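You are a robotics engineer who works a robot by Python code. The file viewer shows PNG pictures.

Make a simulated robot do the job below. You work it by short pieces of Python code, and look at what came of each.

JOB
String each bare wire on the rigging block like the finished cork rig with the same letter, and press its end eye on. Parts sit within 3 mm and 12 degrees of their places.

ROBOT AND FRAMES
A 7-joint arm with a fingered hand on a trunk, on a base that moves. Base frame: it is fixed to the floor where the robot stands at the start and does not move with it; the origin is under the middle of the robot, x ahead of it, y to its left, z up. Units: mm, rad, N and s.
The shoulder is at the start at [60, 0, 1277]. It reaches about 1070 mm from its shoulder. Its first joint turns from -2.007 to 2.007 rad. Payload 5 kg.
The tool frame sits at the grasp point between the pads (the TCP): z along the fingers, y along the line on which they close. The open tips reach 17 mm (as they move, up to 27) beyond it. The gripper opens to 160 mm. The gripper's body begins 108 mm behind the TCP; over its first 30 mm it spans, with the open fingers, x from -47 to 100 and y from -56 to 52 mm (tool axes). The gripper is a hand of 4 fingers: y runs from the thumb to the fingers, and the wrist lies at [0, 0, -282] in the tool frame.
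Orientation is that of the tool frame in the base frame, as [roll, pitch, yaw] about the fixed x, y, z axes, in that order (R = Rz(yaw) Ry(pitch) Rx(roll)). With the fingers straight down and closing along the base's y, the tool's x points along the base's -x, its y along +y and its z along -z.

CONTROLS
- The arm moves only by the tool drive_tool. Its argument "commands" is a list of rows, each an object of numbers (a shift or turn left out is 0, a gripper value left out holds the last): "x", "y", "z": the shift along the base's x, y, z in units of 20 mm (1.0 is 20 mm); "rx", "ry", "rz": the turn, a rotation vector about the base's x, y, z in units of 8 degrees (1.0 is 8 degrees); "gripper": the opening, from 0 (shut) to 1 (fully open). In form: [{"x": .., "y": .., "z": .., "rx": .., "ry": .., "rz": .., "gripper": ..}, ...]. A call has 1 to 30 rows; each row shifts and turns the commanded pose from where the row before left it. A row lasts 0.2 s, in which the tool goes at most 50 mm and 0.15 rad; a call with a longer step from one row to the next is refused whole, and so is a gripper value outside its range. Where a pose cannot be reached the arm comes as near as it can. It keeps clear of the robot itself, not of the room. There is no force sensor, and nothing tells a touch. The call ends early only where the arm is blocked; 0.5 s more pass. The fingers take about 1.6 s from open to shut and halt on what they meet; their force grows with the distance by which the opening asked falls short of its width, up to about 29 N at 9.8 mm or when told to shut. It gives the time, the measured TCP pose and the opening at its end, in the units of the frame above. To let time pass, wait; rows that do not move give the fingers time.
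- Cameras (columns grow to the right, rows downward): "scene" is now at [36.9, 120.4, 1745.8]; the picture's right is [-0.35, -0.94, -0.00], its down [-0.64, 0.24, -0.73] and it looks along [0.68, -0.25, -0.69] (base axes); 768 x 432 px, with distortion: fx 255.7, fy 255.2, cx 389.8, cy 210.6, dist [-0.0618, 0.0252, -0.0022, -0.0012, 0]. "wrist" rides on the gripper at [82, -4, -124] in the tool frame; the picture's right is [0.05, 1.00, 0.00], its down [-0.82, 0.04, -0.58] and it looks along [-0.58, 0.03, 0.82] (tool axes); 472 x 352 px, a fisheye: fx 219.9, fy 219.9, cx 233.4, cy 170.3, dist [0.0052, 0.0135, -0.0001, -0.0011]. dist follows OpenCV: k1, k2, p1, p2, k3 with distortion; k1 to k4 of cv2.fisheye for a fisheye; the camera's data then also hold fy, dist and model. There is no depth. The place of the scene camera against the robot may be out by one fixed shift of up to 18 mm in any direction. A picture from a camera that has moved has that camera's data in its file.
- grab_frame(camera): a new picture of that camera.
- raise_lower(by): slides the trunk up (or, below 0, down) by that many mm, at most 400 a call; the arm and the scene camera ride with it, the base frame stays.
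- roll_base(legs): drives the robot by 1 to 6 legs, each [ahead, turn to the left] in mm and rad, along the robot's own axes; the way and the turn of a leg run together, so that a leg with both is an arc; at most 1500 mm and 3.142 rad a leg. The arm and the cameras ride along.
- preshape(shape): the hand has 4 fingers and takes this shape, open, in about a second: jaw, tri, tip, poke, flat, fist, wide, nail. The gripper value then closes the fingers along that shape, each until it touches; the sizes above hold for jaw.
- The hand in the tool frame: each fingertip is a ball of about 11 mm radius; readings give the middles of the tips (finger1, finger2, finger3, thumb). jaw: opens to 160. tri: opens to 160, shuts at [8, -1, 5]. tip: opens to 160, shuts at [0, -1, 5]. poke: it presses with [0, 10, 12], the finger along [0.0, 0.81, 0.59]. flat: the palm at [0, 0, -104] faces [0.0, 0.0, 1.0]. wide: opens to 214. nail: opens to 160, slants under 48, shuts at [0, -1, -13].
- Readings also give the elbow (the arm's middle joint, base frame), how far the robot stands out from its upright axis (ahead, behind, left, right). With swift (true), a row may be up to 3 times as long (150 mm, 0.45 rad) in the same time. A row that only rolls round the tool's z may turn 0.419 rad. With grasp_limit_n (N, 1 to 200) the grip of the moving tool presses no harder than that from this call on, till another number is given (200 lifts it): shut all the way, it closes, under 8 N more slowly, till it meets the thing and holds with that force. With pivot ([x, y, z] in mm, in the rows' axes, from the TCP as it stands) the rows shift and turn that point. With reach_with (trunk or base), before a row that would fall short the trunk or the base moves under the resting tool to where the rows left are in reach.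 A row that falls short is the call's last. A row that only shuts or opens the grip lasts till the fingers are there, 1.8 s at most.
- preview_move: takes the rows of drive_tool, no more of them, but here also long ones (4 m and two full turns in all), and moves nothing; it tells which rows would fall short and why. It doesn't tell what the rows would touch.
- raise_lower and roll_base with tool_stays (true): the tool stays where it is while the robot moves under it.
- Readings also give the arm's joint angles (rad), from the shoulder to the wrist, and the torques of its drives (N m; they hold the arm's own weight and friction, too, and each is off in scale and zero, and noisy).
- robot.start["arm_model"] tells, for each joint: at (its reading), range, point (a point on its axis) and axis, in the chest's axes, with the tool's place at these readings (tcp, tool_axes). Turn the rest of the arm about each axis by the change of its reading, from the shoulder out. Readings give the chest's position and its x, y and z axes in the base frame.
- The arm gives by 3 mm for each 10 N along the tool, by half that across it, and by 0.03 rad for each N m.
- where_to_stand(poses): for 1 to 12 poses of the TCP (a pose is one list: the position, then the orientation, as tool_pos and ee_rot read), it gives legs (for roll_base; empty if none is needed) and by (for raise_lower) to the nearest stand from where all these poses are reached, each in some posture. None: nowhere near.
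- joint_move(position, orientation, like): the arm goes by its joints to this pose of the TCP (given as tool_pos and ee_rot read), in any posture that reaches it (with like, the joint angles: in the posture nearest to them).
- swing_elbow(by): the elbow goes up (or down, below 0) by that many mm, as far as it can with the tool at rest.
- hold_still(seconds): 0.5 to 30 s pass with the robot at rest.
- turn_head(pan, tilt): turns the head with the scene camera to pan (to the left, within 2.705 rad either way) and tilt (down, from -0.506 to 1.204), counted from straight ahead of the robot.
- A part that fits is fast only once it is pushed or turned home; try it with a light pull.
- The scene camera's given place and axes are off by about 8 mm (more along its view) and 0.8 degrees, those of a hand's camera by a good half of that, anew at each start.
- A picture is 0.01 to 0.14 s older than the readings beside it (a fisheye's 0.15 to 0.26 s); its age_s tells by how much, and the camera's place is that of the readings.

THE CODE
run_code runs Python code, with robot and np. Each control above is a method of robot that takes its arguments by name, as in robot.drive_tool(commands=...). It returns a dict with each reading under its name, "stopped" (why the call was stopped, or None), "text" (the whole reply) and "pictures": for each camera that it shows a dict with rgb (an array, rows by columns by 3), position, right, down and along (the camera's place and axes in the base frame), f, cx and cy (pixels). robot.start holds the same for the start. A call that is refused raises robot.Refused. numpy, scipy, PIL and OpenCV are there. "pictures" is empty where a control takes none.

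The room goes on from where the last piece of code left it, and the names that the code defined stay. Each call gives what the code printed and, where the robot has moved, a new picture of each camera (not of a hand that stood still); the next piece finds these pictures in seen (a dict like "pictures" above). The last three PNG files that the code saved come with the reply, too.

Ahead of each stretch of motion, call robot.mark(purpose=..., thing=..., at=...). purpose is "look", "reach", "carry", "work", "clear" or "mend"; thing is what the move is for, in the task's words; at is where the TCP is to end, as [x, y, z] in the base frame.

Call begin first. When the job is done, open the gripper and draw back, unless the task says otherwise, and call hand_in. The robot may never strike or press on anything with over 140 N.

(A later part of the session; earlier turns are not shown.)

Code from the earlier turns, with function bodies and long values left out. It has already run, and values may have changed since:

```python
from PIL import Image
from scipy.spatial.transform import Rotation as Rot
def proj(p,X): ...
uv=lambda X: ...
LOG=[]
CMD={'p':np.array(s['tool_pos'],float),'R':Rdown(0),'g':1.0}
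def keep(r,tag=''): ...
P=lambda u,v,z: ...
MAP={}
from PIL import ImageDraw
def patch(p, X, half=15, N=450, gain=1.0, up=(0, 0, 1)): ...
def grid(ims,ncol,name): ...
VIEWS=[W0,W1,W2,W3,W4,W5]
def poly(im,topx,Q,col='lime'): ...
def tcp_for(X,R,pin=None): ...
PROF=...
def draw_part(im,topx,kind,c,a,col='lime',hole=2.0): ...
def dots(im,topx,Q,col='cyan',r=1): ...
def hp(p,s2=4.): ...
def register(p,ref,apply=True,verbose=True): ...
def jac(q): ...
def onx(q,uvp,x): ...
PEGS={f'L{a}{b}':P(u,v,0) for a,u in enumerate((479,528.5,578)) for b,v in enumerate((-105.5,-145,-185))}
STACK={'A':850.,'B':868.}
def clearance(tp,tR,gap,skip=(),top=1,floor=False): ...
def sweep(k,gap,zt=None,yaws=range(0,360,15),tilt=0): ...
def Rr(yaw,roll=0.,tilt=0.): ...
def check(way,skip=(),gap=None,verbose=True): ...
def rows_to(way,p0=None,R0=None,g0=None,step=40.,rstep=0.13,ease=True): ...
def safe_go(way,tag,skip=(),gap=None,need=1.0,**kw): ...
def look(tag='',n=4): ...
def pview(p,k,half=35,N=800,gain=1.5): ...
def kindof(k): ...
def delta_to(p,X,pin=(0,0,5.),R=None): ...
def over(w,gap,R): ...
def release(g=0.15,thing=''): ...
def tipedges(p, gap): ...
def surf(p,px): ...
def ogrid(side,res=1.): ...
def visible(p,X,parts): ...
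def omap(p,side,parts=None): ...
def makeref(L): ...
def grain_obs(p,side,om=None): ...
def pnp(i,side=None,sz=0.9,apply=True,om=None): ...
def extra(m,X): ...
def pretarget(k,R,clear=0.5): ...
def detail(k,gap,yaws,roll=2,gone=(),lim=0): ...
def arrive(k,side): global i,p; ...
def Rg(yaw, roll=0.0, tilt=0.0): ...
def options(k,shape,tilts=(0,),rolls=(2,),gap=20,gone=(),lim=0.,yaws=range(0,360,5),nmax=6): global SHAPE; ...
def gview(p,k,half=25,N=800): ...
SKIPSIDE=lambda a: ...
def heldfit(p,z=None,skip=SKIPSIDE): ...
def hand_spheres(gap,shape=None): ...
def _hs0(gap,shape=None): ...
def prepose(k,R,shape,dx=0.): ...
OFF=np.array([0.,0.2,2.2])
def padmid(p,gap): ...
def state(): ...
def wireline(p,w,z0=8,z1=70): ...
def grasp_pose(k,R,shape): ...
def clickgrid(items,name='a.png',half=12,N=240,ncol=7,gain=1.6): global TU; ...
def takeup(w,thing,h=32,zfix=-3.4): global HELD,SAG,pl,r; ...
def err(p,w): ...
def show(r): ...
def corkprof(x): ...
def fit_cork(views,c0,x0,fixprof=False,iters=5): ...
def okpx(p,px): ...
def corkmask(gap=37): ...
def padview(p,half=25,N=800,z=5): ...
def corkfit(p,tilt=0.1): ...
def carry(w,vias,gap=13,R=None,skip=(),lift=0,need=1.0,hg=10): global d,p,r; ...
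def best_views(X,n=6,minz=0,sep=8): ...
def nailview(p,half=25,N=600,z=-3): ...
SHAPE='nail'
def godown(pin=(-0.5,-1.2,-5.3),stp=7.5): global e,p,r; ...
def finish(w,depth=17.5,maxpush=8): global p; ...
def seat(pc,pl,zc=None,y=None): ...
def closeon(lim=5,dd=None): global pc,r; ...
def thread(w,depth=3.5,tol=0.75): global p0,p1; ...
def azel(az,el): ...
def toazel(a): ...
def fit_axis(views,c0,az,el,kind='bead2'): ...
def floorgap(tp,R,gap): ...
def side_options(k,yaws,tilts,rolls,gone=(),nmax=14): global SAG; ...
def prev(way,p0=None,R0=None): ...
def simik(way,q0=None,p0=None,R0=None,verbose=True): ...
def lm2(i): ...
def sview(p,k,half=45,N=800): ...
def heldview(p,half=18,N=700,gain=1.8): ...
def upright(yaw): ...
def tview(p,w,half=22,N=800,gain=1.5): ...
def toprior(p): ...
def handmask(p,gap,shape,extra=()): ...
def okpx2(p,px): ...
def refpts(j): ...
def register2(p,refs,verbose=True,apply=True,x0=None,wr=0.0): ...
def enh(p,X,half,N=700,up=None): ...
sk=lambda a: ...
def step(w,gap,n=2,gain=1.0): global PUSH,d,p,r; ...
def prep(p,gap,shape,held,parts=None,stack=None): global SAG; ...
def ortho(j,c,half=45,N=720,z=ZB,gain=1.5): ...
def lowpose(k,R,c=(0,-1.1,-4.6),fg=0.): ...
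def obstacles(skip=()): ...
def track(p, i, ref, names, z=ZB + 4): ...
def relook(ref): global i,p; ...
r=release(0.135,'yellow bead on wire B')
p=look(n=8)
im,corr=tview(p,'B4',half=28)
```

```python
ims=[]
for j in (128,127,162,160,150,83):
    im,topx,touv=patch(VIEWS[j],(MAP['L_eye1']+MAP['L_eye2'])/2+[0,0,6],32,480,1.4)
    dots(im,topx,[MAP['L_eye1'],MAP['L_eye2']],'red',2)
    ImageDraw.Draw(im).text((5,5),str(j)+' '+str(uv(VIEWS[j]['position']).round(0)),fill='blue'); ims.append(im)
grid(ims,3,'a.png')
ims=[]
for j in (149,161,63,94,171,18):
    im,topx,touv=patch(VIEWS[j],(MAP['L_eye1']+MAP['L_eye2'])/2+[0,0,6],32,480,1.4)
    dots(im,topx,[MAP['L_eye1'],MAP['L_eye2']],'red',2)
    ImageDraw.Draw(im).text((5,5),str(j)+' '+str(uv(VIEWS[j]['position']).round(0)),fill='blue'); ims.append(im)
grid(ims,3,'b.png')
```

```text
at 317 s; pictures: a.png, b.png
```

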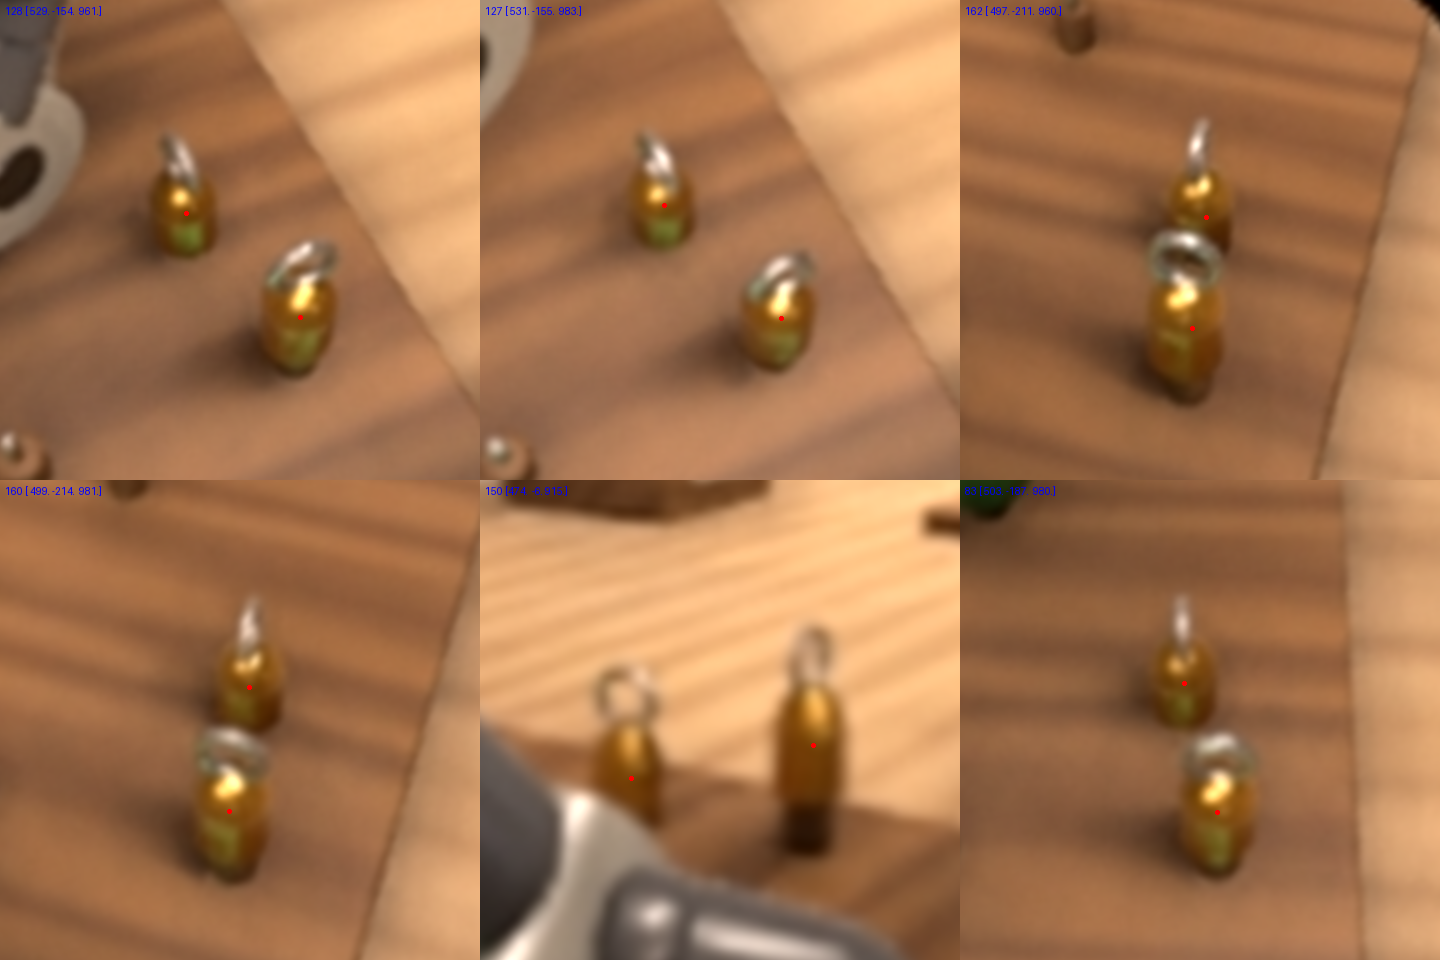

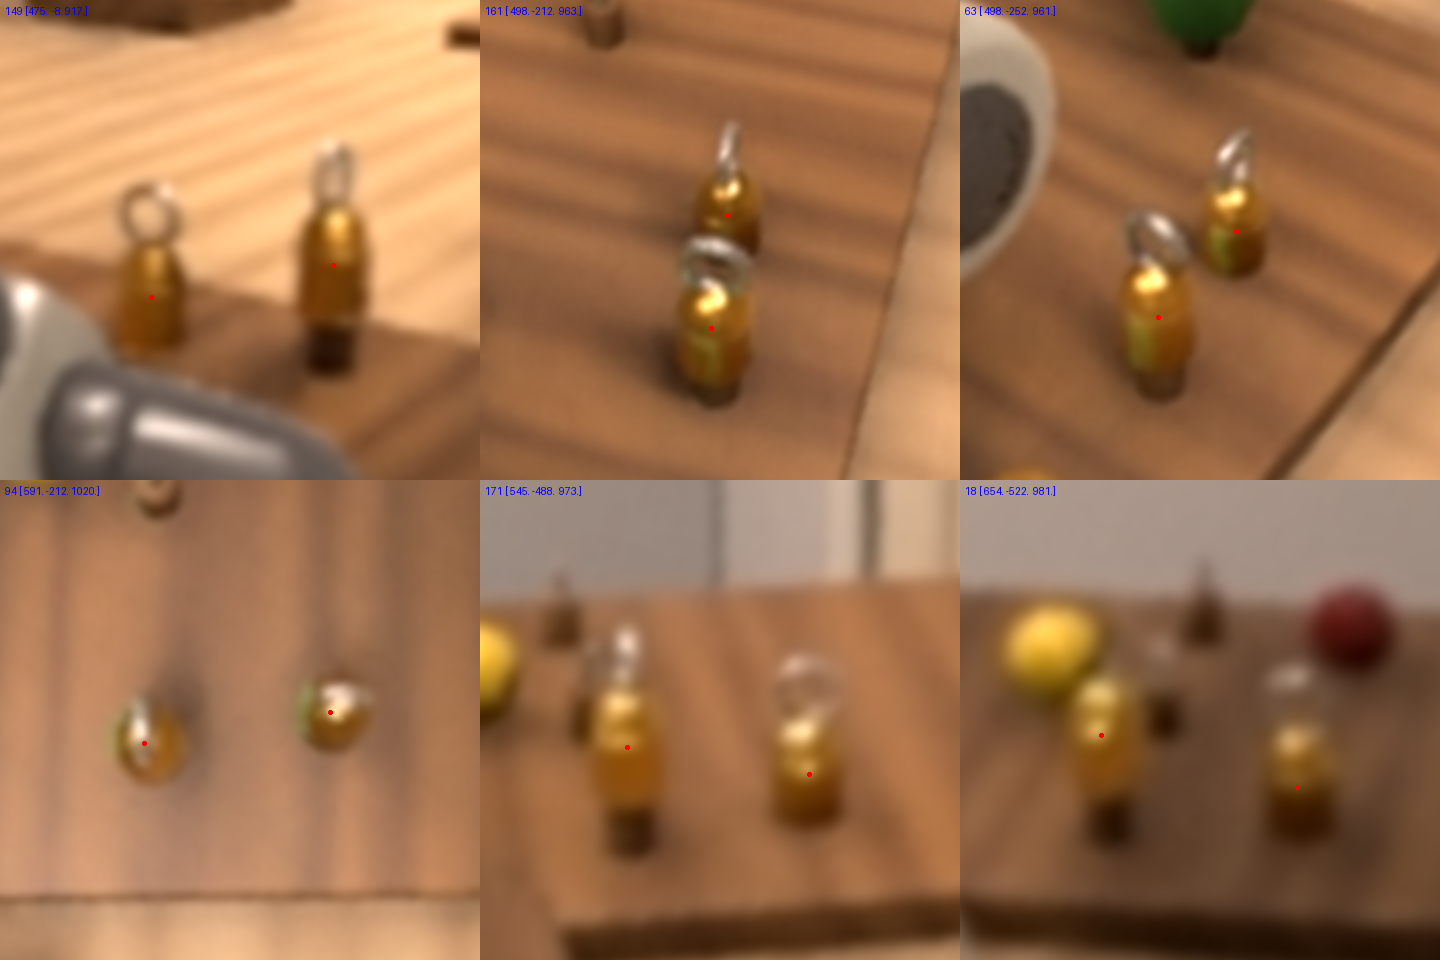

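```python
for nm,(u_,v_),fn in (('A',(770,-199),'a.png'),('B',(772,-410),'b.png')):
    X=P(u_,v_,1030); bv=best_views(X,n=12,sep=6); print(nm,bv)
    ims=[]
    for j,D,e_ in bv[:12]:
        im,topx,touv=patch(VIEWS[j],X,32,360,1.4)
        w_=uv(VIEWS[j]['position'])-uv(X)
        ImageDraw.Draw(im).text((5,5),'%d az %.0f el %d D %d'%(j,np.degrees(np.arctan2(w_[1],w_[0])),e_,D),fill='blue'); ims.append(im)
    grid(ims,4,fn)
```

```text
A [(8, 370, 25), (153, 371, 27)]
B [(158, 293, 28), (99, 311, 21), (59, 353, 19), (3, 366, 16), (19, 372, 25)]
at 317 s; pictures: a.png, b.png
```

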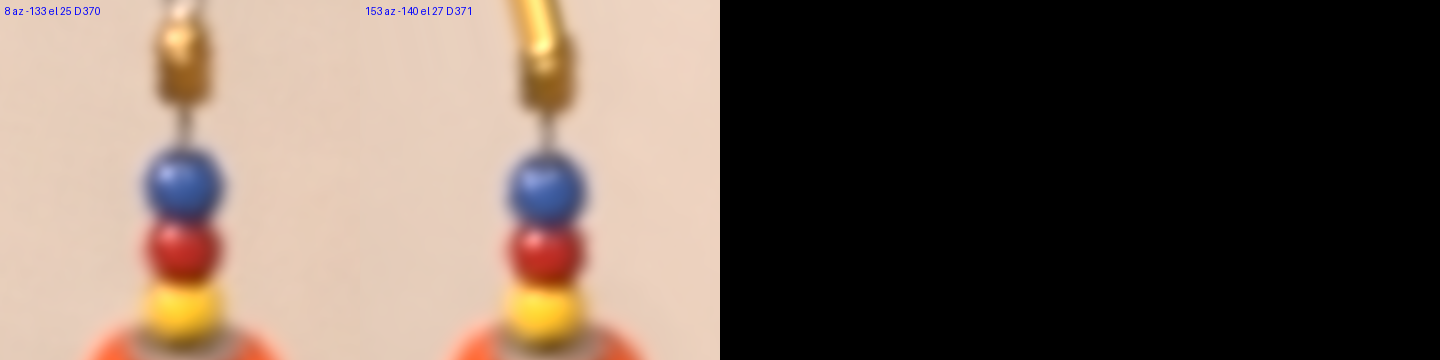

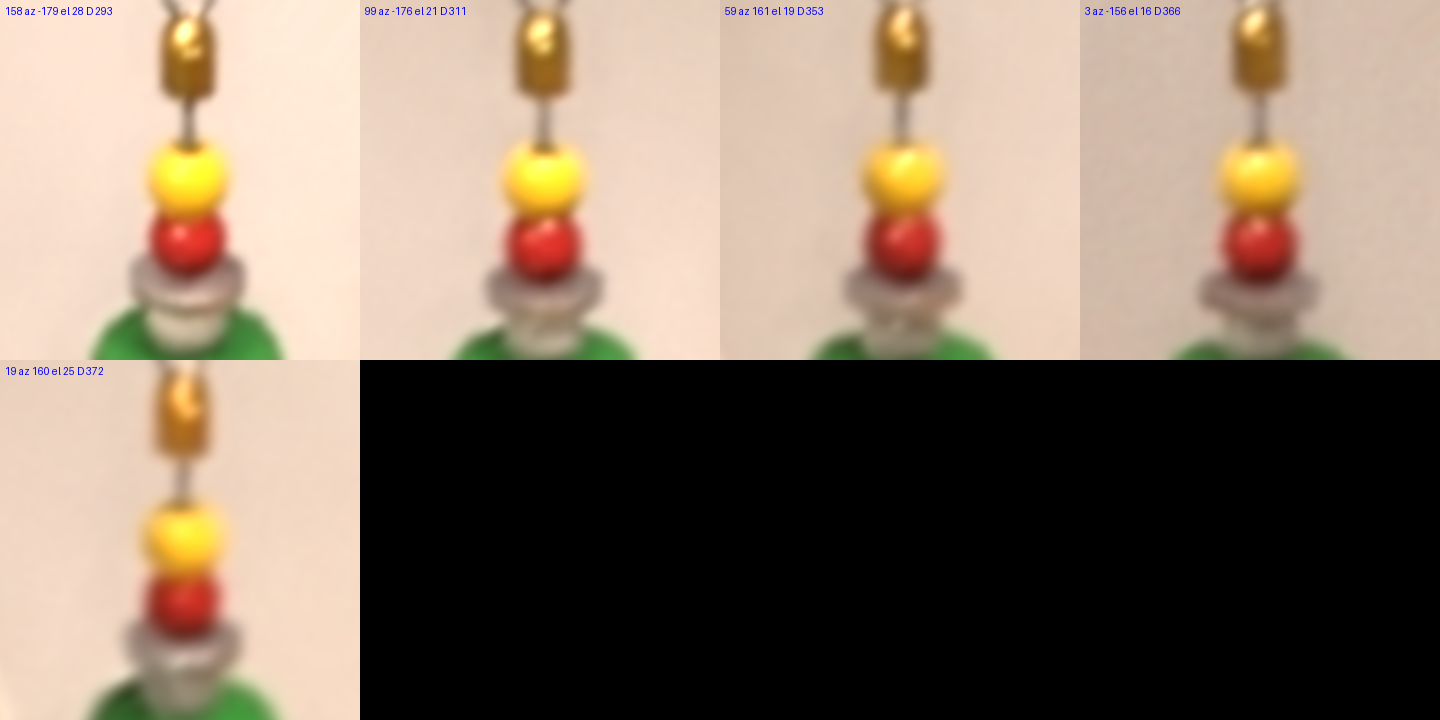

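```python
def anyviews(X,sep=7,n=12):
    L=[]
    for j,v in enumerate(VIEWS):
        u=proj(v,X)
        if (X-v['position'])@v['along']>0 and 6<u[0]<466 and 6<u[1]<346 and np.hypot(u[0]-233,u[1]-170)<245:
            e=v['position']-X; L.append((np.linalg.norm(e),j,e/np.linalg.norm(e)))
    L.sort(key=lambda x:x[0]); out=[]
    for D,j,e in L:
        if all(np.degrees(np.arccos(np.clip(e@o[2],-1,1)))>sep for o in out): out.append((D,j,e))
    return [(j,round(D),round(np.degrees(np.arcsin(e[2])))) for D,j,e in out[:n]]
for nm,(u_,v_),fn in (('A',(770,-199),'a.png'),('B',(772,-410),'b.png')):
    X=P(u_,v_,1060); bv=anyviews(X); print(nm,bv)
    ims=[]
    for j,D,e_ in bv[:12]:
        im,topx,touv=patch(VIEWS[j],X,25,360,1.3)
        w_=uv(VIEWS[j]['position'])-uv(X)
        ImageDraw.Draw(im).text((5,5),'%d az %.0f el %d D %d'%(j,np.degrees(np.arctan2(w_[1],w_[0])),e_,D),fill='blue'); ims.append(im)
    grid(ims,4,fn)
```

```text
A [(69, 340, 15), (28, 356, 22), (8, 358, 20), (177, 365, -17), (147, 366, -16), (173, 369, 21), (168, 377, 12), (2, 478, -8), (4, 483, 8)]
B [(158, 280, 22), (99, 302, 16), (95, 334, 30), (59, 344, 14), (3, 359, 11), (106, 361, 22), (177, 458, -14), (2, 470, -8), (147, 511, -11)]
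at 317 s; pictures: a.png, b.png
```

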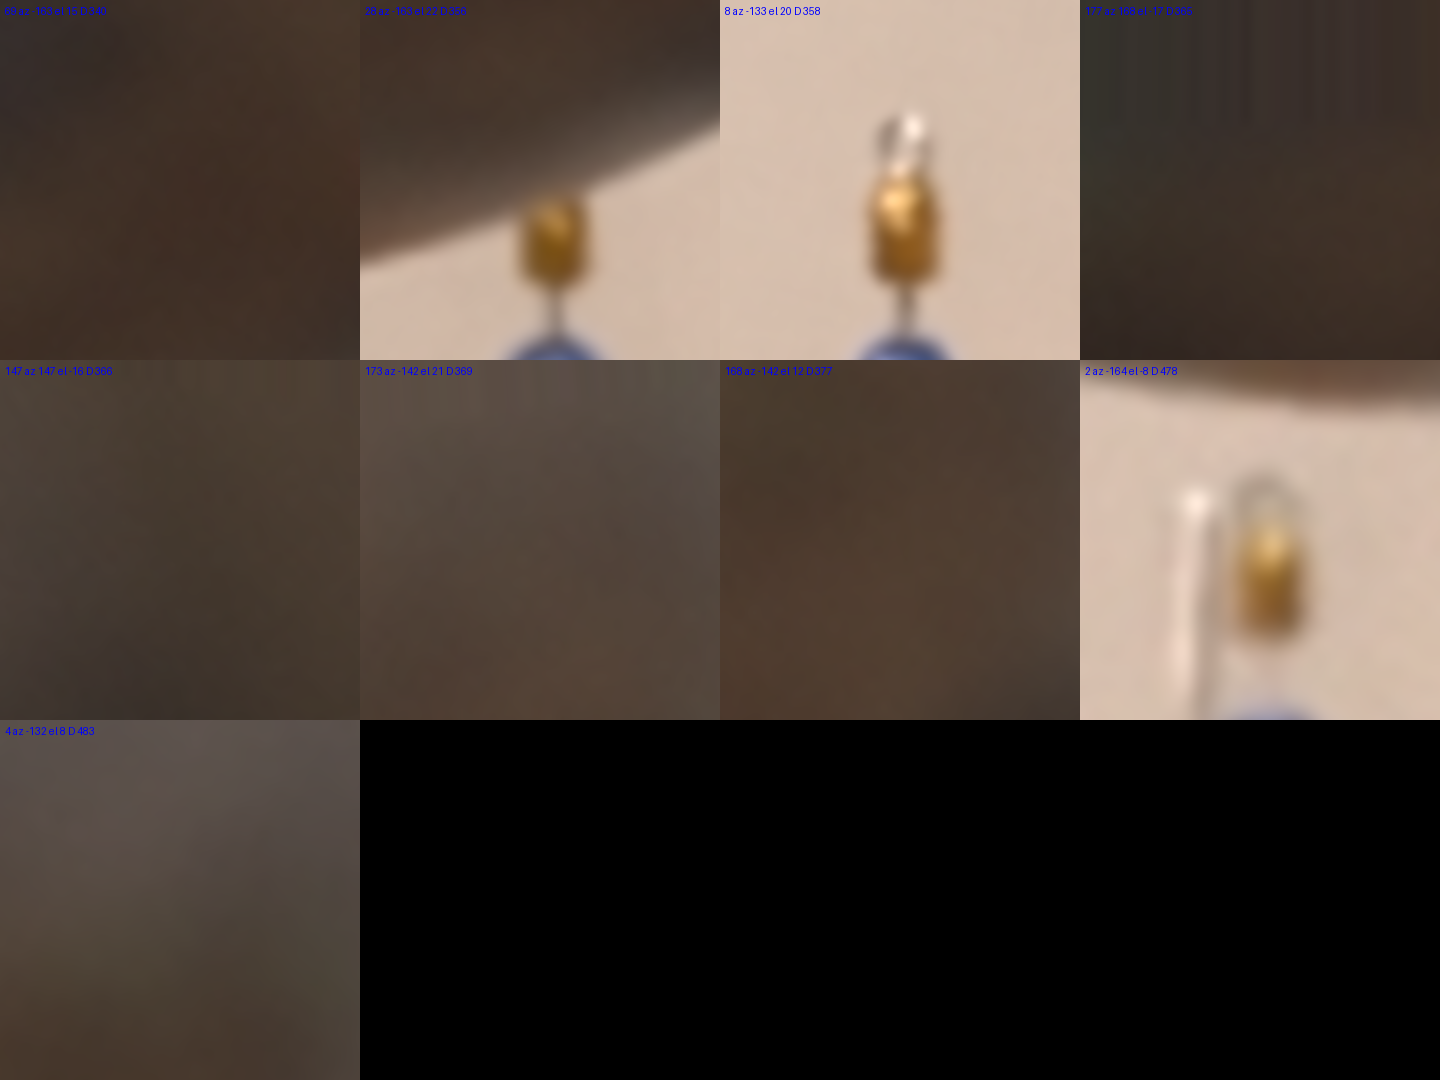

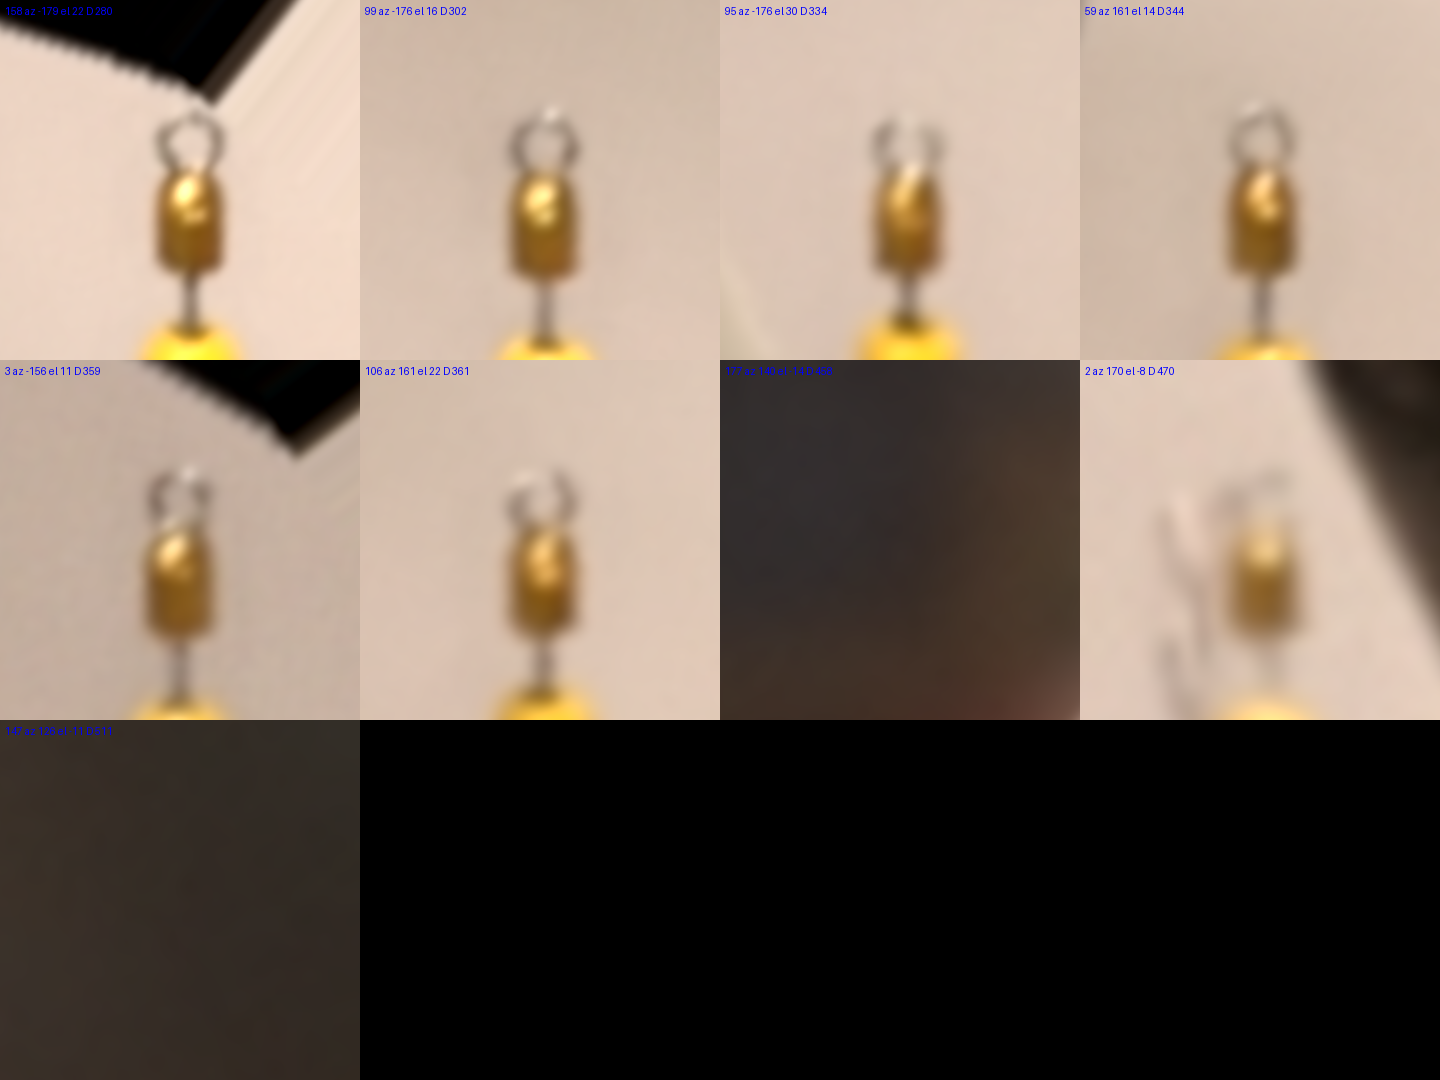

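```python
PROF['eye']=[(-7.75,4.5),(1.5,4.5),(4,4.15),(6,3.5),(7.75,2.3)]
def ringpts(c,a,az,rr=3.9,zc=11.6):
    a=np.array(a,float); e=np.array(az,float); e=e-a*(e@a); e/=np.linalg.norm(e); t=np.linspace(0,2*np.pi,40)[:,None]
    return c+a*zc+rr*(np.cos(t)*e+np.sin(t)*a)
def hdir(az): return P(np.cos(np.radians(az)),np.sin(np.radians(az)),0)-P(0,0,0)
def draw_eye(im,topx,c,a,e,col='lime'):
    draw_part(im,topx,'eye',c,a,col=col,hole=2.3); poly(im,topx,ringpts(c,a,e),col)
EYE={'L_eye1':(P(578.5,-185.1,844.0),92),'L_eye2':(P(603.9,-179,837.75),7)}
def eyeov(kk,js,fn):
    ims=[]
    for j in js:
        c,az=EYE[kk]; im,topx,touv=patch(VIEWS[j],c+[0,0,4],17,380,1.4); draw_eye(im,topx,c,[0,0,1.],hdir(az))
        ImageDraw.Draw(im).text((5,5),str(j),fill='blue'); ims.append(im)
    grid(ims,4,fn)
eyeov('L_eye1',(128,127,160,83,149,63,94,171),'a.png'); eyeov('L_eye2',(128,127,160,83,149,63,94,171),'b.png')
```

```text
at 317 s; pictures: a.png, b.png
```

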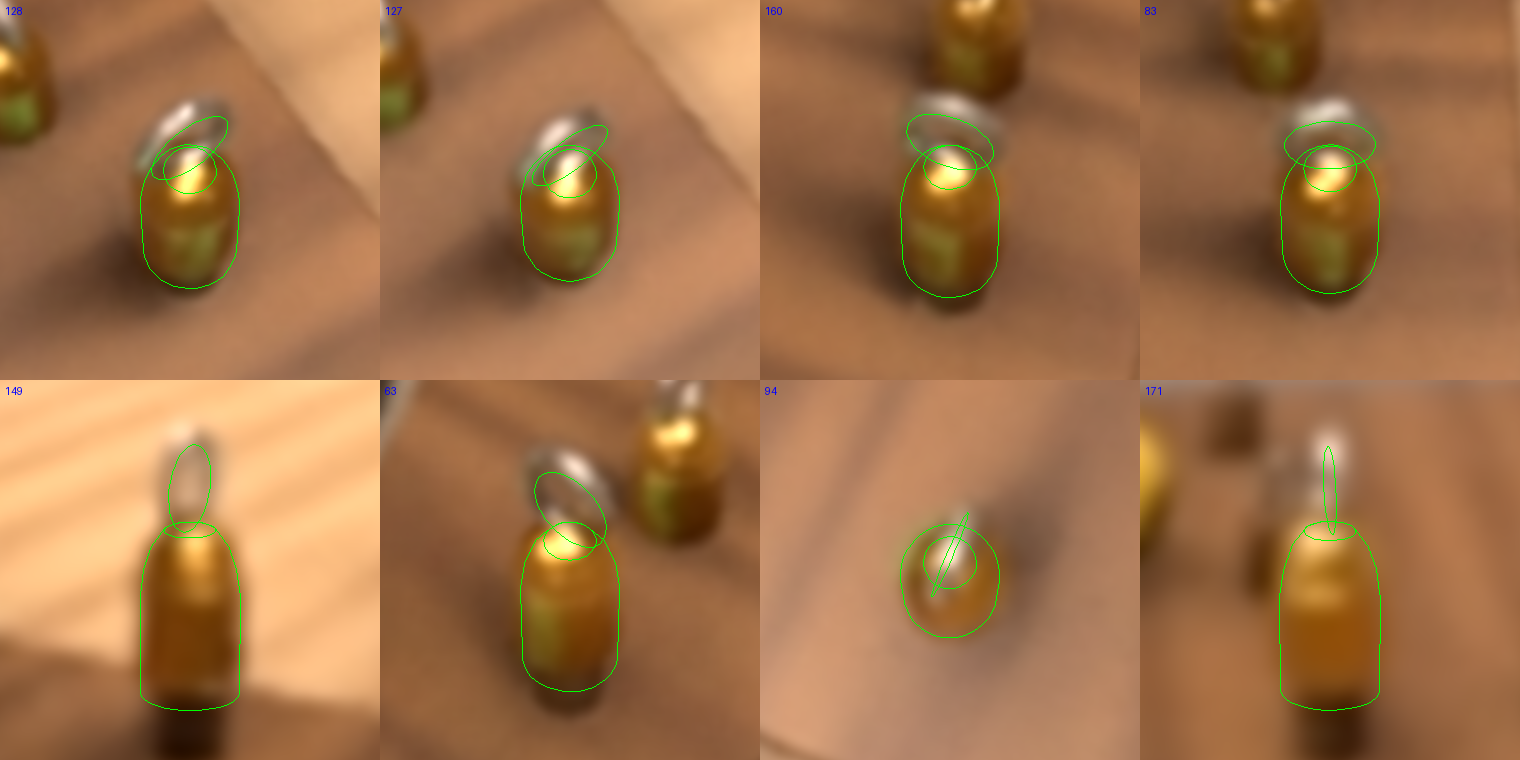

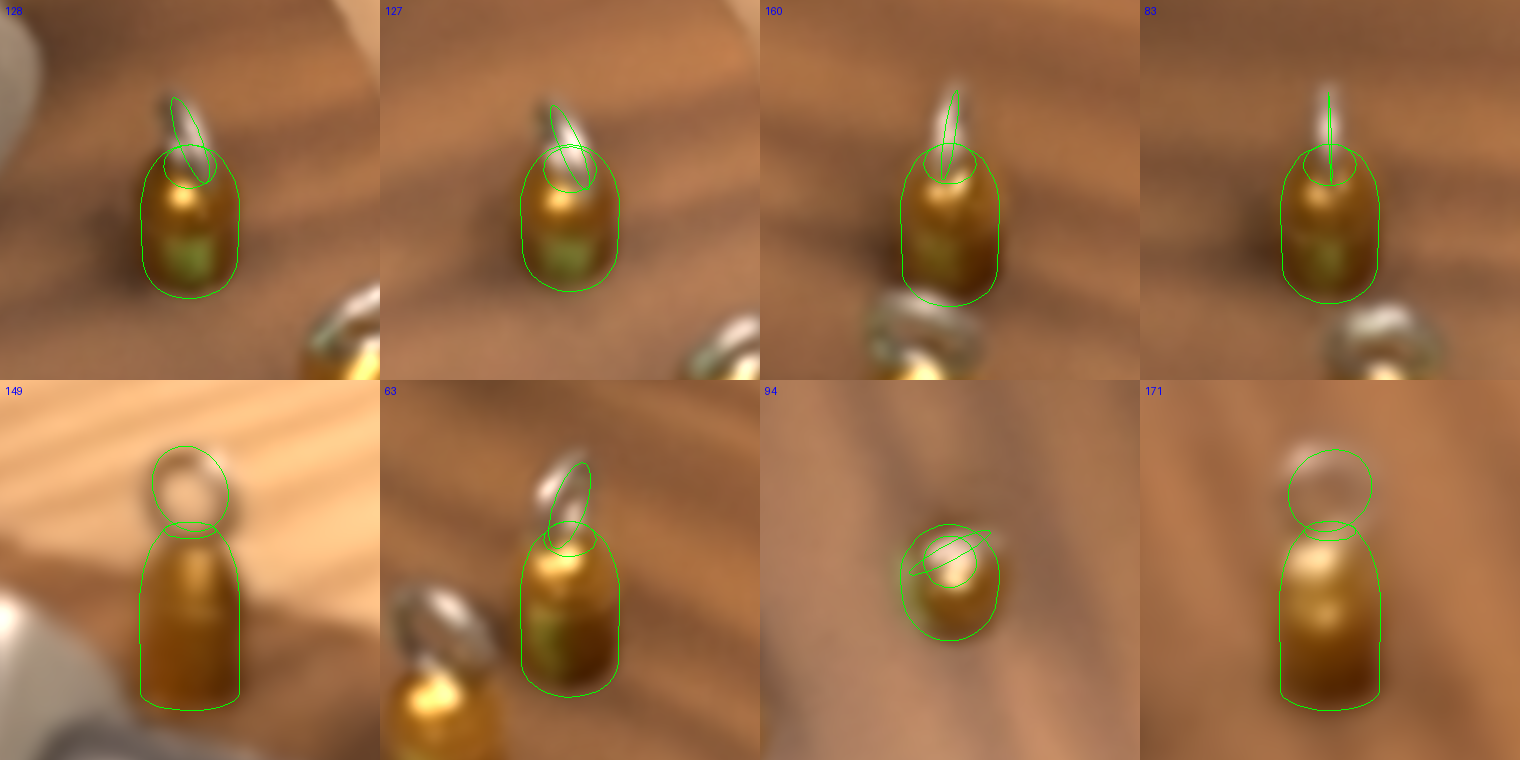

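```python
MAP['L_eye1']=P(578.5,-185.1,845.0); MAP['L_eye2']=P(603.9,-179,837.6)
EYE={'L_eye1':(MAP['L_eye1'],92),'L_eye2':(MAP['L_eye2'],9)}
sh=SHAPE; SHAPE='tip'
for kk,gone,z in (('L_eye1',[],850.5),('L_eye2',['L_eye1'],849.0)):
    for yaw in (-15,-10,0,10,20,30,45):
        R=Rg(yaw); tp=MAP[kk].copy(); tp[2]=z
        print(kk,yaw,[clearance(tp,R,g_,skip=[kk]+gone,top=2) for g_ in (22,9)], 'rise',min(clearance(tp+[0,0,h_],R,22,skip=[kk]+gone) for h_ in range(0,200,8)))
SHAPE=sh
print(r['joint angles'])
```

```text
L_eye1 -15 [[(4.4, 'L21', 'finger'), (5.6, 'block', 'thumb')], [(3.6, 'L22', 'finger'), (4.1, 'L22', 'finger')]] rise (4.4, 'L21', 'finger')
L_eye1 -10 [[(3.1, 'L21', 'finger'), (5.8, 'block', 'thumb')], [(3.6, 'L22', 'thumb'), (4.1, 'L22', 'finger')]] rise (3.1, 'L21', 'finger')
L_eye1 0 [[(2.0, 'L21', 'finger'), (5.3, 'L21', 'finger')], [(3.5, 'L22', 'thumb'), (4.2, 'L22', 'finger')]] rise (2.0, 'L21', 'finger')
L_eye1 10 [[(3.0, 'L21', 'finger'), (6.0, 'L21', 'finger')], [(3.5, 'L22', 'thumb'), (4.2, 'L22', 'finger')]] rise (3.0, 'L21', 'finger')
L_eye1 20 [[(5.9, 'L21', 'finger'), (8.1, 'L21', 'finger')], [(3.0, 'L10', 'spare'), (3.4, 'L22', 'thumb')]] rise (5.9, 'L21', 'finger')
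L_eye1 30 [[(0.9, 'corkA', 'cam'), (5.9, 'stackA', 'cam')], [(0.9, 'corkA', 'cam'), (3.4, 'L22', 'thumb')]] rise (0.9, 'corkA', 'cam')
L_eye1 45 [[(-15.9, 'stackA', 'cam'), (-14.7, 'corkA', 'cam')], [(-15.9, 'stackA', 'cam'), (-14.7, 'corkA', 'cam')]] rise (-15.9, 'stackA', 'cam')
L_eye2 -15 [[(11.3, 'L22', 'thumb'), (11.6, 'L22', 'thumb')], [(6.5, 'Lboard', 'spare'), (9.1, 'L22', 'thumb')]] rise (11.3, 'L22', 'thumb')
L_eye2 -10 [[(13.0, 'L22', 'thumb'), (13.4, 'L22', 'thumb')], [(6.7, 'Lboard', 'spare'), (10.5, 'L22', 'thumb')]] rise (13.0, 'L22', 'thumb')
L_eye2 0 [[(14.6, 'L21', 'finger'), (15.1, 'L21', 'finger')], [(8.4, 'Lboard', 'spare'), (12.6, 'table', 'spare')]] rise (14.6, 'L21', 'finger')
L_eye2 10 [[(10.2, 'L21', 'finger'), (11.6, 'L21', 'finger')], [(6.6, 'Lboard', 'spare'), (12.5, 'table', 'spare')]] rise (10.2, 'L21', 'finger')
L_eye2 20 [[(6.1, 'L21', 'finger'), (8.7, 'L21', 'finger')], [(5.7, 'L10', 'spare'), (6.5, 'Lboard', 'spare')]] rise (6.1, 'L21', 'finger')
L_eye2 30 [[(-0.5, 'corkA', 'cam'), (3.5, 'L21', 'finger')], [(-8.2, 'L10', 'spare'), (-2.5, 'L10', 'spare')]] rise (-0.5, 'corkA', 'cam')
L_eye2 45 [[(-7.4, 'corkA', 'cam'), (-3.3, 'stackA', 'cam')], [(-7.4, 'corkA', 'cam'), (-3.3, 'stackA', 'cam')]] rise (-7.4, 'corkA', 'cam')
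[-1.018, 1.255, -1.122, 2.231, 0.405, 0.258, 2.525]
at 317 s; pictures: none, as the robot has not moved
```

```python
k='L_eye1'; RE=Rg(20,3.5)
from scipy.spatial.transform import Slerp
def mid(R0,R1,f): return Slerp([0,1],Rot.from_matrix([R0,R1]))(f).as_matrix()
c0=CMD['p'].copy(); R0=CMD['R'].copy()
way=[(c0+[0,0,36],None,None,13),(P(548,-300,1085),mid(R0,RE,.5),None,36),(P(580,-190,1040),RE,None,36)]
check(way,skip=['wireB']); check(way)
print(prev(way)); simik(way)
print(len(rows_to(way)[0]))
```

```text
clear [(8.1, 'stackB', 'thumb'), (36.4, 'stackB', 'thumb'), (47.1, 'wireA', 'finger')]
clear [(8.1, 'stackB', 'thumb'), (19.4, 'wireB', 'thumb'), (47.1, 'wireA', 'finger')]
{'stopped': None, 'text': 'every row is in reach\nfingertips at the last pose, as now bent (base frame): [[484.0, -181.0, 1063.0], [531.0, -277.0, 1054.0], [544.0, -172.0, 1062.0], [538.0, -321.0, 1054.0]]', 'every row is in reach': '', 'fingertips at the last pose, as now bent (base frame)': [[484.0, -181.0, 1063.0], [531.0, -277.0, 1054.0], [544.0, -172.0, 1062.0], [538.0, -321.0, 1054.0]], 'pictures': {}}
[-1.06  1.2  -1.19  2.26  0.36  0.3   2.49] elbow [ 467.  197. 1404.] wrist [ 558. -136. 1211.]
[-0.95  0.96 -1.32  2.05  0.32  1.01  2.54] elbow [ 455.  137. 1492.] wrist [ 615. -187. 1334.]
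[-0.88  0.85 -1.23  2.12  0.68  1.23  2.77] elbow [ 447.  104. 1523.] wrist [ 586. -206. 1321.]
15
at 317 s; pictures: scene, wrist
```

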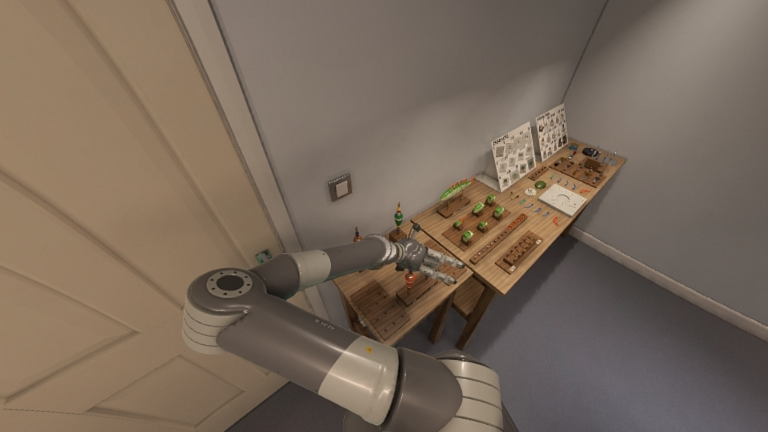

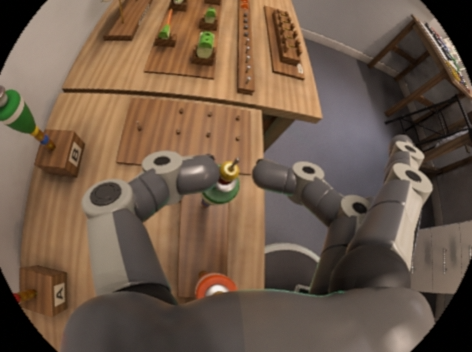

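```python
SHAPE='tip'; print([clearance(P(580,-190,1040),RE,g_) for g_ in (20,80,160)]); SHAPE='nail'
robot.mark(purpose='clear',thing='yellow bead on wire B',at=list(way[0][0]))
robot.mark(purpose='reach',thing='end eye for wire A',at=list(MAP[k]+[0,0,5]))
r=safe_go(way,'to eye1',need=5)
r=robot.preshape(shape='tip'); CMD['g']=1.0; keep(r); SHAPE='tip'; SAG=False; show(r)
p=look(n=8)
Image.fromarray(np.clip(p['img']*1.2,0,255).astype(np.uint8)).resize((1180,880),Image.BICUBIC).save('a.png')
```

```text
[(61.7, 'wireA', 'thumb'), (57.4, 'wireA', 'thumb'), (68.4, 'stackA', 'thumb')]
clear [(8.1, 'stackB', 'thumb'), (19.4, 'wireB', 'thumb'), (47.1, 'wireA', 'finger')]
t 320.2 gap 21.1 stopped None log 210
t 321.1 gap 158.7 stopped None view 189 meas-cmd [ 0.6 -0.   1.8] [ 1.7  1.4 -5.2]
at 321 s; pictures: scene, wrist, a.png
```

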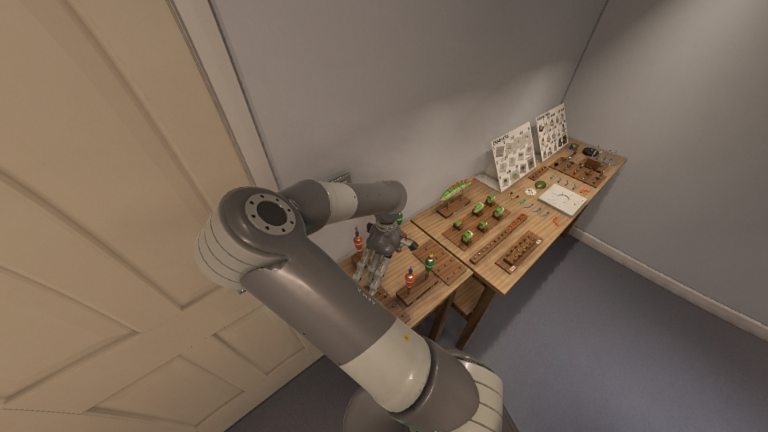

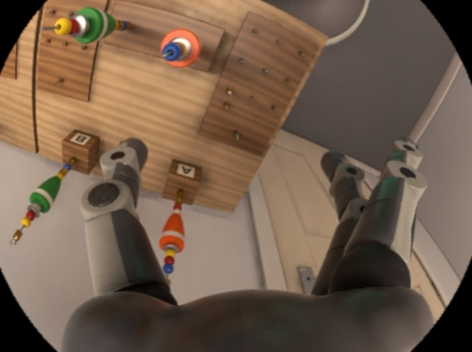

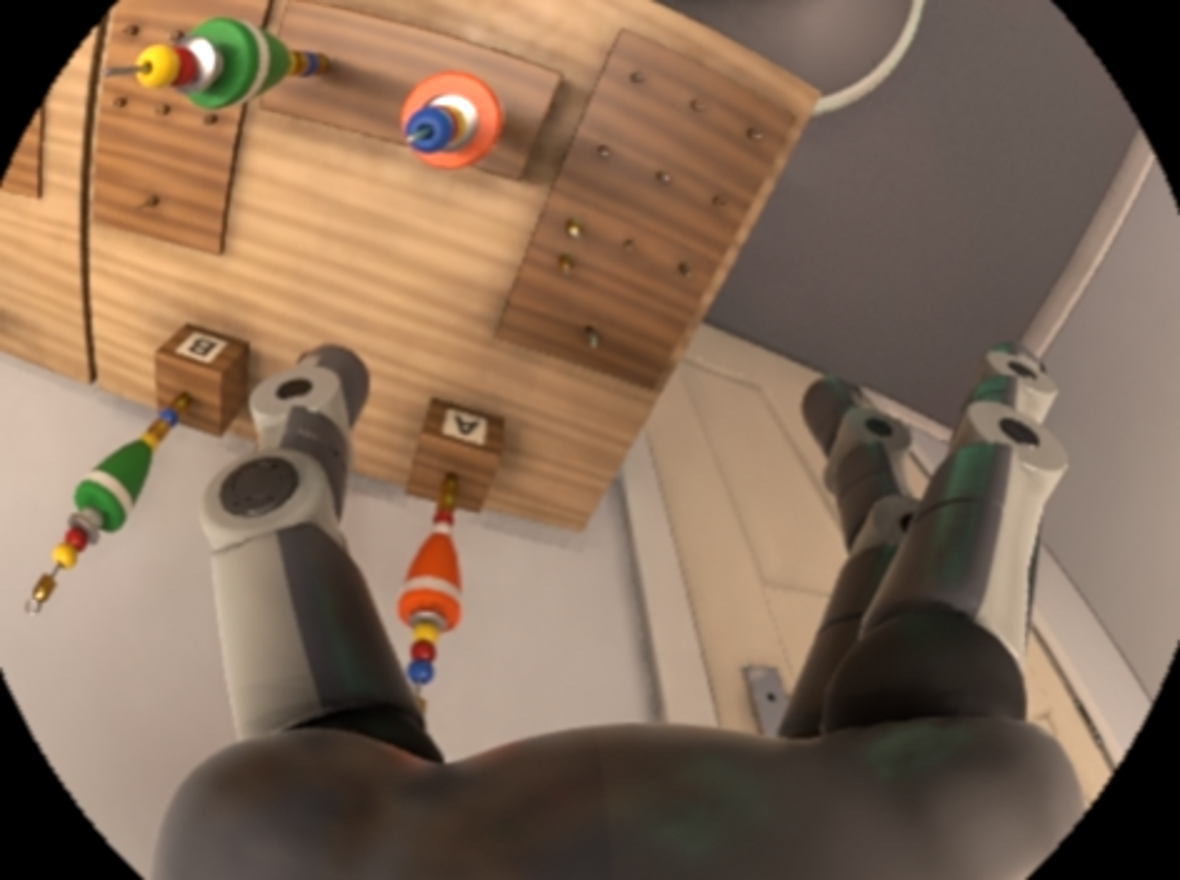

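```python
PINE=np.array([0,-0.7,5.3])
t=tcp_for(MAP[k],RE,PINE)
way=[(t+[0,0,95],RE,0.4,22),(t+[0,0,28],RE,0.14,18)]
r=safe_go(way,'above eye1',skip=[k],need=3)
p=arrive(k,'L'); state(); d=delta_to(p,MAP[k],PINE)
im,topx,touv=patch(p,MAP[k]+[0,0,4],30,800,1.4)
for kk in EYE: draw_eye(im,topx,MAP[kk],[0,0,1.],hdir(EYE[kk][1]))
im.save('a.png'); padview(p,30).save('b.png')
```

```text
clear [(38.2, 'corkA', 'thumb'), (13.4, 'stackA', 'cam')]
t 323.4 gap 35.0 stopped None log 212
view 190 meas-cmd [ 0.5 -0.3 -0.1] [ 1.8  2.4 -4.8]
190 pnp n 0 24 true-cmd [ 0.56 -0.13  2.33] sdz 0.24 rms None 0.23
tcp [ 533.6 -291.   878.5] tq [-28.04, -9.09, -2.27, 0.39] tips [0.0, 22.4, 6.6] [-0.3, -36.9, 3.0]
part in tool [ 0.44 -2.08 33.4 ] move [ -0.55   0.32 -28.13]
at 324 s; pictures: scene, wrist, a.png, b.png
```

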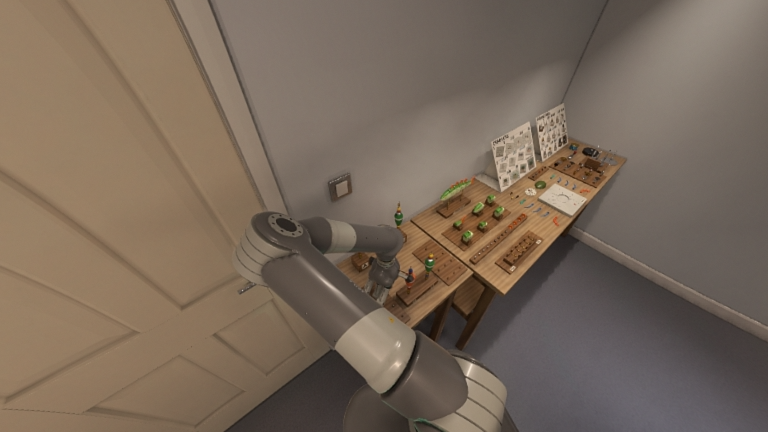

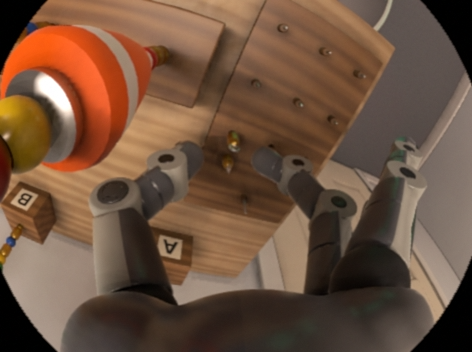

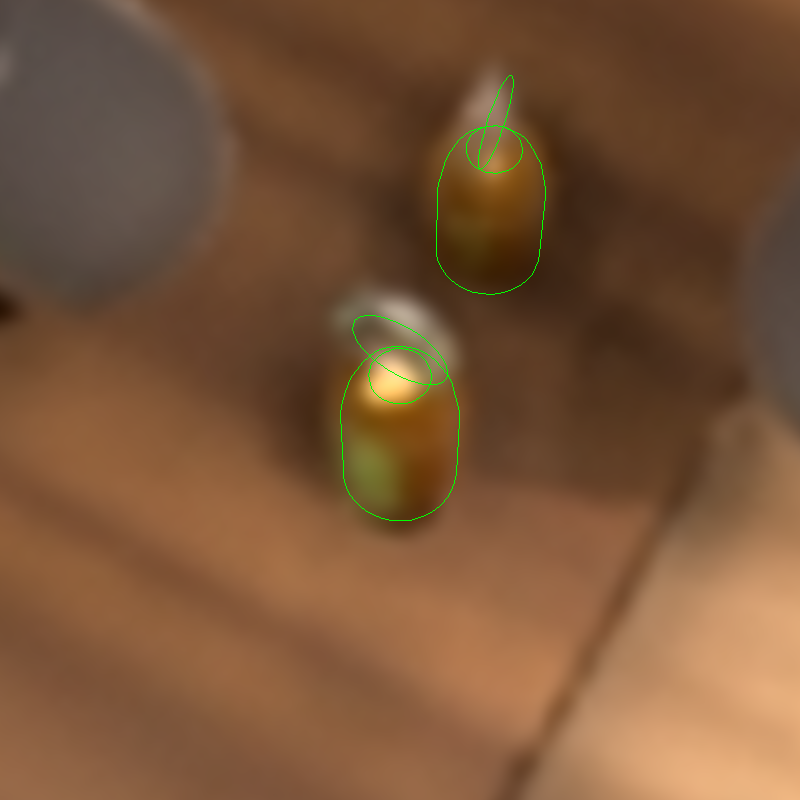

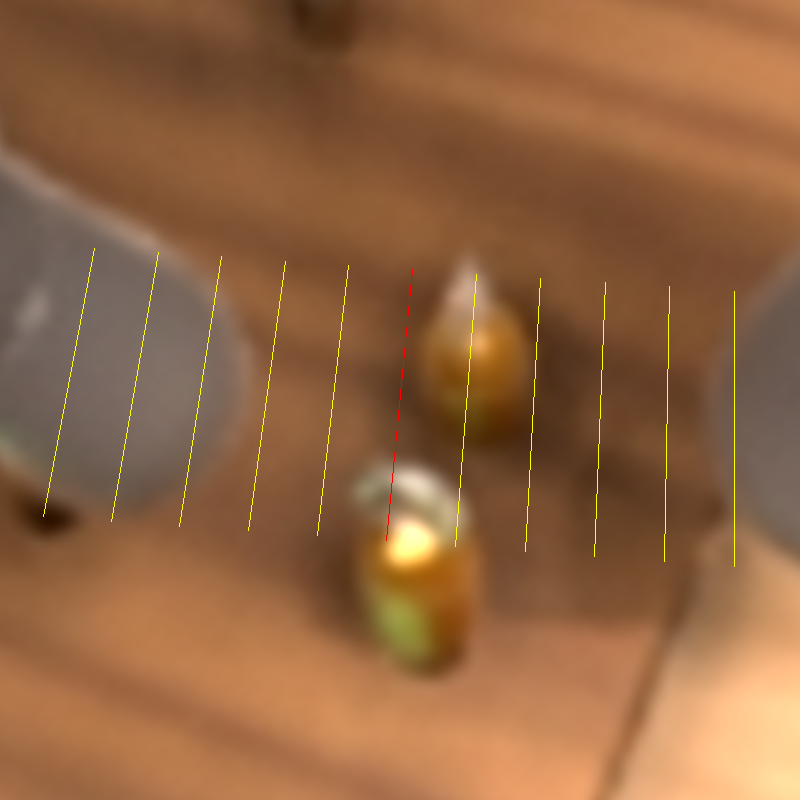

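```python
print(p['read']['fingertips'],p['read']['finger_gap'])
for j,L in enumerate(LOG):
    if 'fingertips' in L:
        f,t_=L['fingertips'][1],L['fingertips'][3]
        if abs(f[1]+t_[1]+2)>3.5 : 
            for jj in (j,j+1,j+2):
                if jj<len(LOG): M=LOG[jj]; print(jj,M.get('tag'),M['time'],M['finger_gap'],M['fingertips'][1],M['fingertips'][3],round(M['cmd'][2]*160,1) if 'cmd' in M else '')
            print()
```

```text
[[30.5, 124.2, -14.0], [0.0, 22.4, 6.6], [-30.9, 124.7, -14.9], [-0.3, -36.9, 3.0]] 35.0
79 pre L_brass 119.3 20.8 [0.5, 15.4, 5.4] [1.3, -23.6, 2.8] 19.2
80 down 120.2 17.9 [-0.6, 15.8, 5.1] [0.4, -20.9, 3.3] 16.0
81 grip 120.8 20.1 [-0.3, 19.1, 6.0] [-0.3, -21.4, 4.7] 19.2

93 grip 138.1 11.4 [0.6, 13.7, 7.2] [0.2, -19.4, 3.9] 0.0
94 lift 139.4 10.5 [0.6, 13.7, 7.2] [0.2, -19.4, 3.9] 0
95 over B 142.7 10.4 [0.6, 13.7, 7.2] [0.2, -19.4, 3.9] 0

94 lift 139.4 10.5 [0.6, 13.7, 7.2] [0.2, -19.4, 3.9] 0
95 over B 142.7 10.4 [0.6, 13.7, 7.2] [0.2, -19.4, 3.9] 0
96 shift 143.3 10.4 [0.6, 13.7, 7.2] [0.2, -19.4, 3.9] 0

95 over B 142.7 10.4 [0.6, 13.7, 7.2] [0.2, -19.4, 3.9] 0
96 shift 143.3 10.4 [0.6, 13.7, 7.2] [0.2, -19.4, 3.9] 0
97 shift 143.9 10.4 [0.6, 13.7, 7.2] [0.2, -19.4, 3.9] 0

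96 shift 143.3 10.4 [0.6, 13.7, 7.2] [0.2, -19.4, 3.9] 0
97 shift 143.9 10.4 [0.6, 13.7, 7.2] [0.2, -19.4, 3.9] 0
98 shift 144.8 11.4 [-0.2, 15.4, 6.6] [-0.6, -18.3, 4.1] 0

97 shift 143.9 10.4 [0.6, 13.7, 7.2] [0.2, -19.4, 3.9] 0
98 shift 144.8 11.4 [-0.2, 15.4, 6.6] [-0.6, -18.3, 4.1] 0
99 shift 145.5 11.4 [-0.2, 15.4, 6.6] [-0.6, -18.3, 4.1] 0

122 pre R_disc 182.3 32.4 [-0.8, 23.6, -13.2] [-0.3, -31.7, -13.0] 31.2
123 down 183.3 31.5 [0.3, 26.3, -12.1] [-0.1, -27.8, -14.2] 31.2
124 grip 185.0 13.5 [-0.2, 16.2, -11.3] [-0.5, -20.8, -14.6] 0.0

132 shift 193.4 12.8 [-0.2, 16.2, -11.3] [-0.6, -22.2, -14.5] 0
133 grip 194.9 30.2 [0.2, 25.7, -10.7] [-0.2, -28.2, -13.3] 30.4
134 pre R_yel 198.4 19.7 [0.4, 20.0, -12.4] [0.3, -22.8, -14.2] 20.0

203 over B 311.1 5.6 [0.2, 12.0, -11.9] [-0.3, -18.4, -13.8] 0
204 shift 312.0 5.6 [0.2, 12.0, -11.9] [-0.3, -18.4, -13.8] 0
205 shift 313.0 5.6 [0.2, 12.0, -11.9] [-0.3, -18.4, -13.8] 0

204 shift 312.0 5.6 [0.2, 12.0, -11.9] [-0.3, -18.4, -13.8] 0
205 shift 313.0 5.6 [0.2, 12.0, -11.9] [-0.3, -18.4, -13.8] 0
206 shift 313.5 5.6 [0.2, 12.0, -11.9] [-0.3, -18.4, -13.8] 0

205 shift 313.0 5.6 [0.2, 12.0, -11.9] [-0.3, -18.4, -13.8] 0
206 shift 313.5 5.6 [0.2, 12.0, -11.9] [-0.3, -18.4, -13.8] 0
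207 shift 314.4 5.7 [0.2, 12.0, -11.9] [-0.3, -18.4, -13.8] 0

206 shift 313.5 5.6 [0.2, 12.0, -11.9] [-0.3, -18.4, -13.8] 0
207 shift 314.4 5.7 [0.2, 12.0, -11.9] [-0.3, -18.4, -13.8] 0
208 shift 315.3 6.1 [0.2, 12.0, -11.9] [-0.3, -18.4, -13.8] 0

207 shift 314.4 5.7 [0.2, 12.0, -11.9] [-0.3, -18.4, -13.8] 0
208 shift 315.3 6.1 [0.2, 12.0, -11.9] [-0.3, -18.4, -13.8] 0
209 grip 316.7 21.0 [-0.7, 20.3, -11.3] [-1.0, -23.5, -14.3] 21.6

208 shift 315.3 6.1 [0.2, 12.0, -11.9] [-0.3, -18.4, -13.8] 0
209 grip 316.7 21.0 [-0.7, 20.3, -11.3] [-1.0, -23.5, -14.3] 21.6
210 to eye1 320.2 21.1 [-0.7, 20.3, -11.3] [-1.0, -23.5, -14.3] 21.6

212 above eye1 323.4 35.0 [0.0, 22.4, 6.6] [-0.3, -36.9, 3.0] 22.4
at 324 s; pictures: none, as the robot has not moved
```

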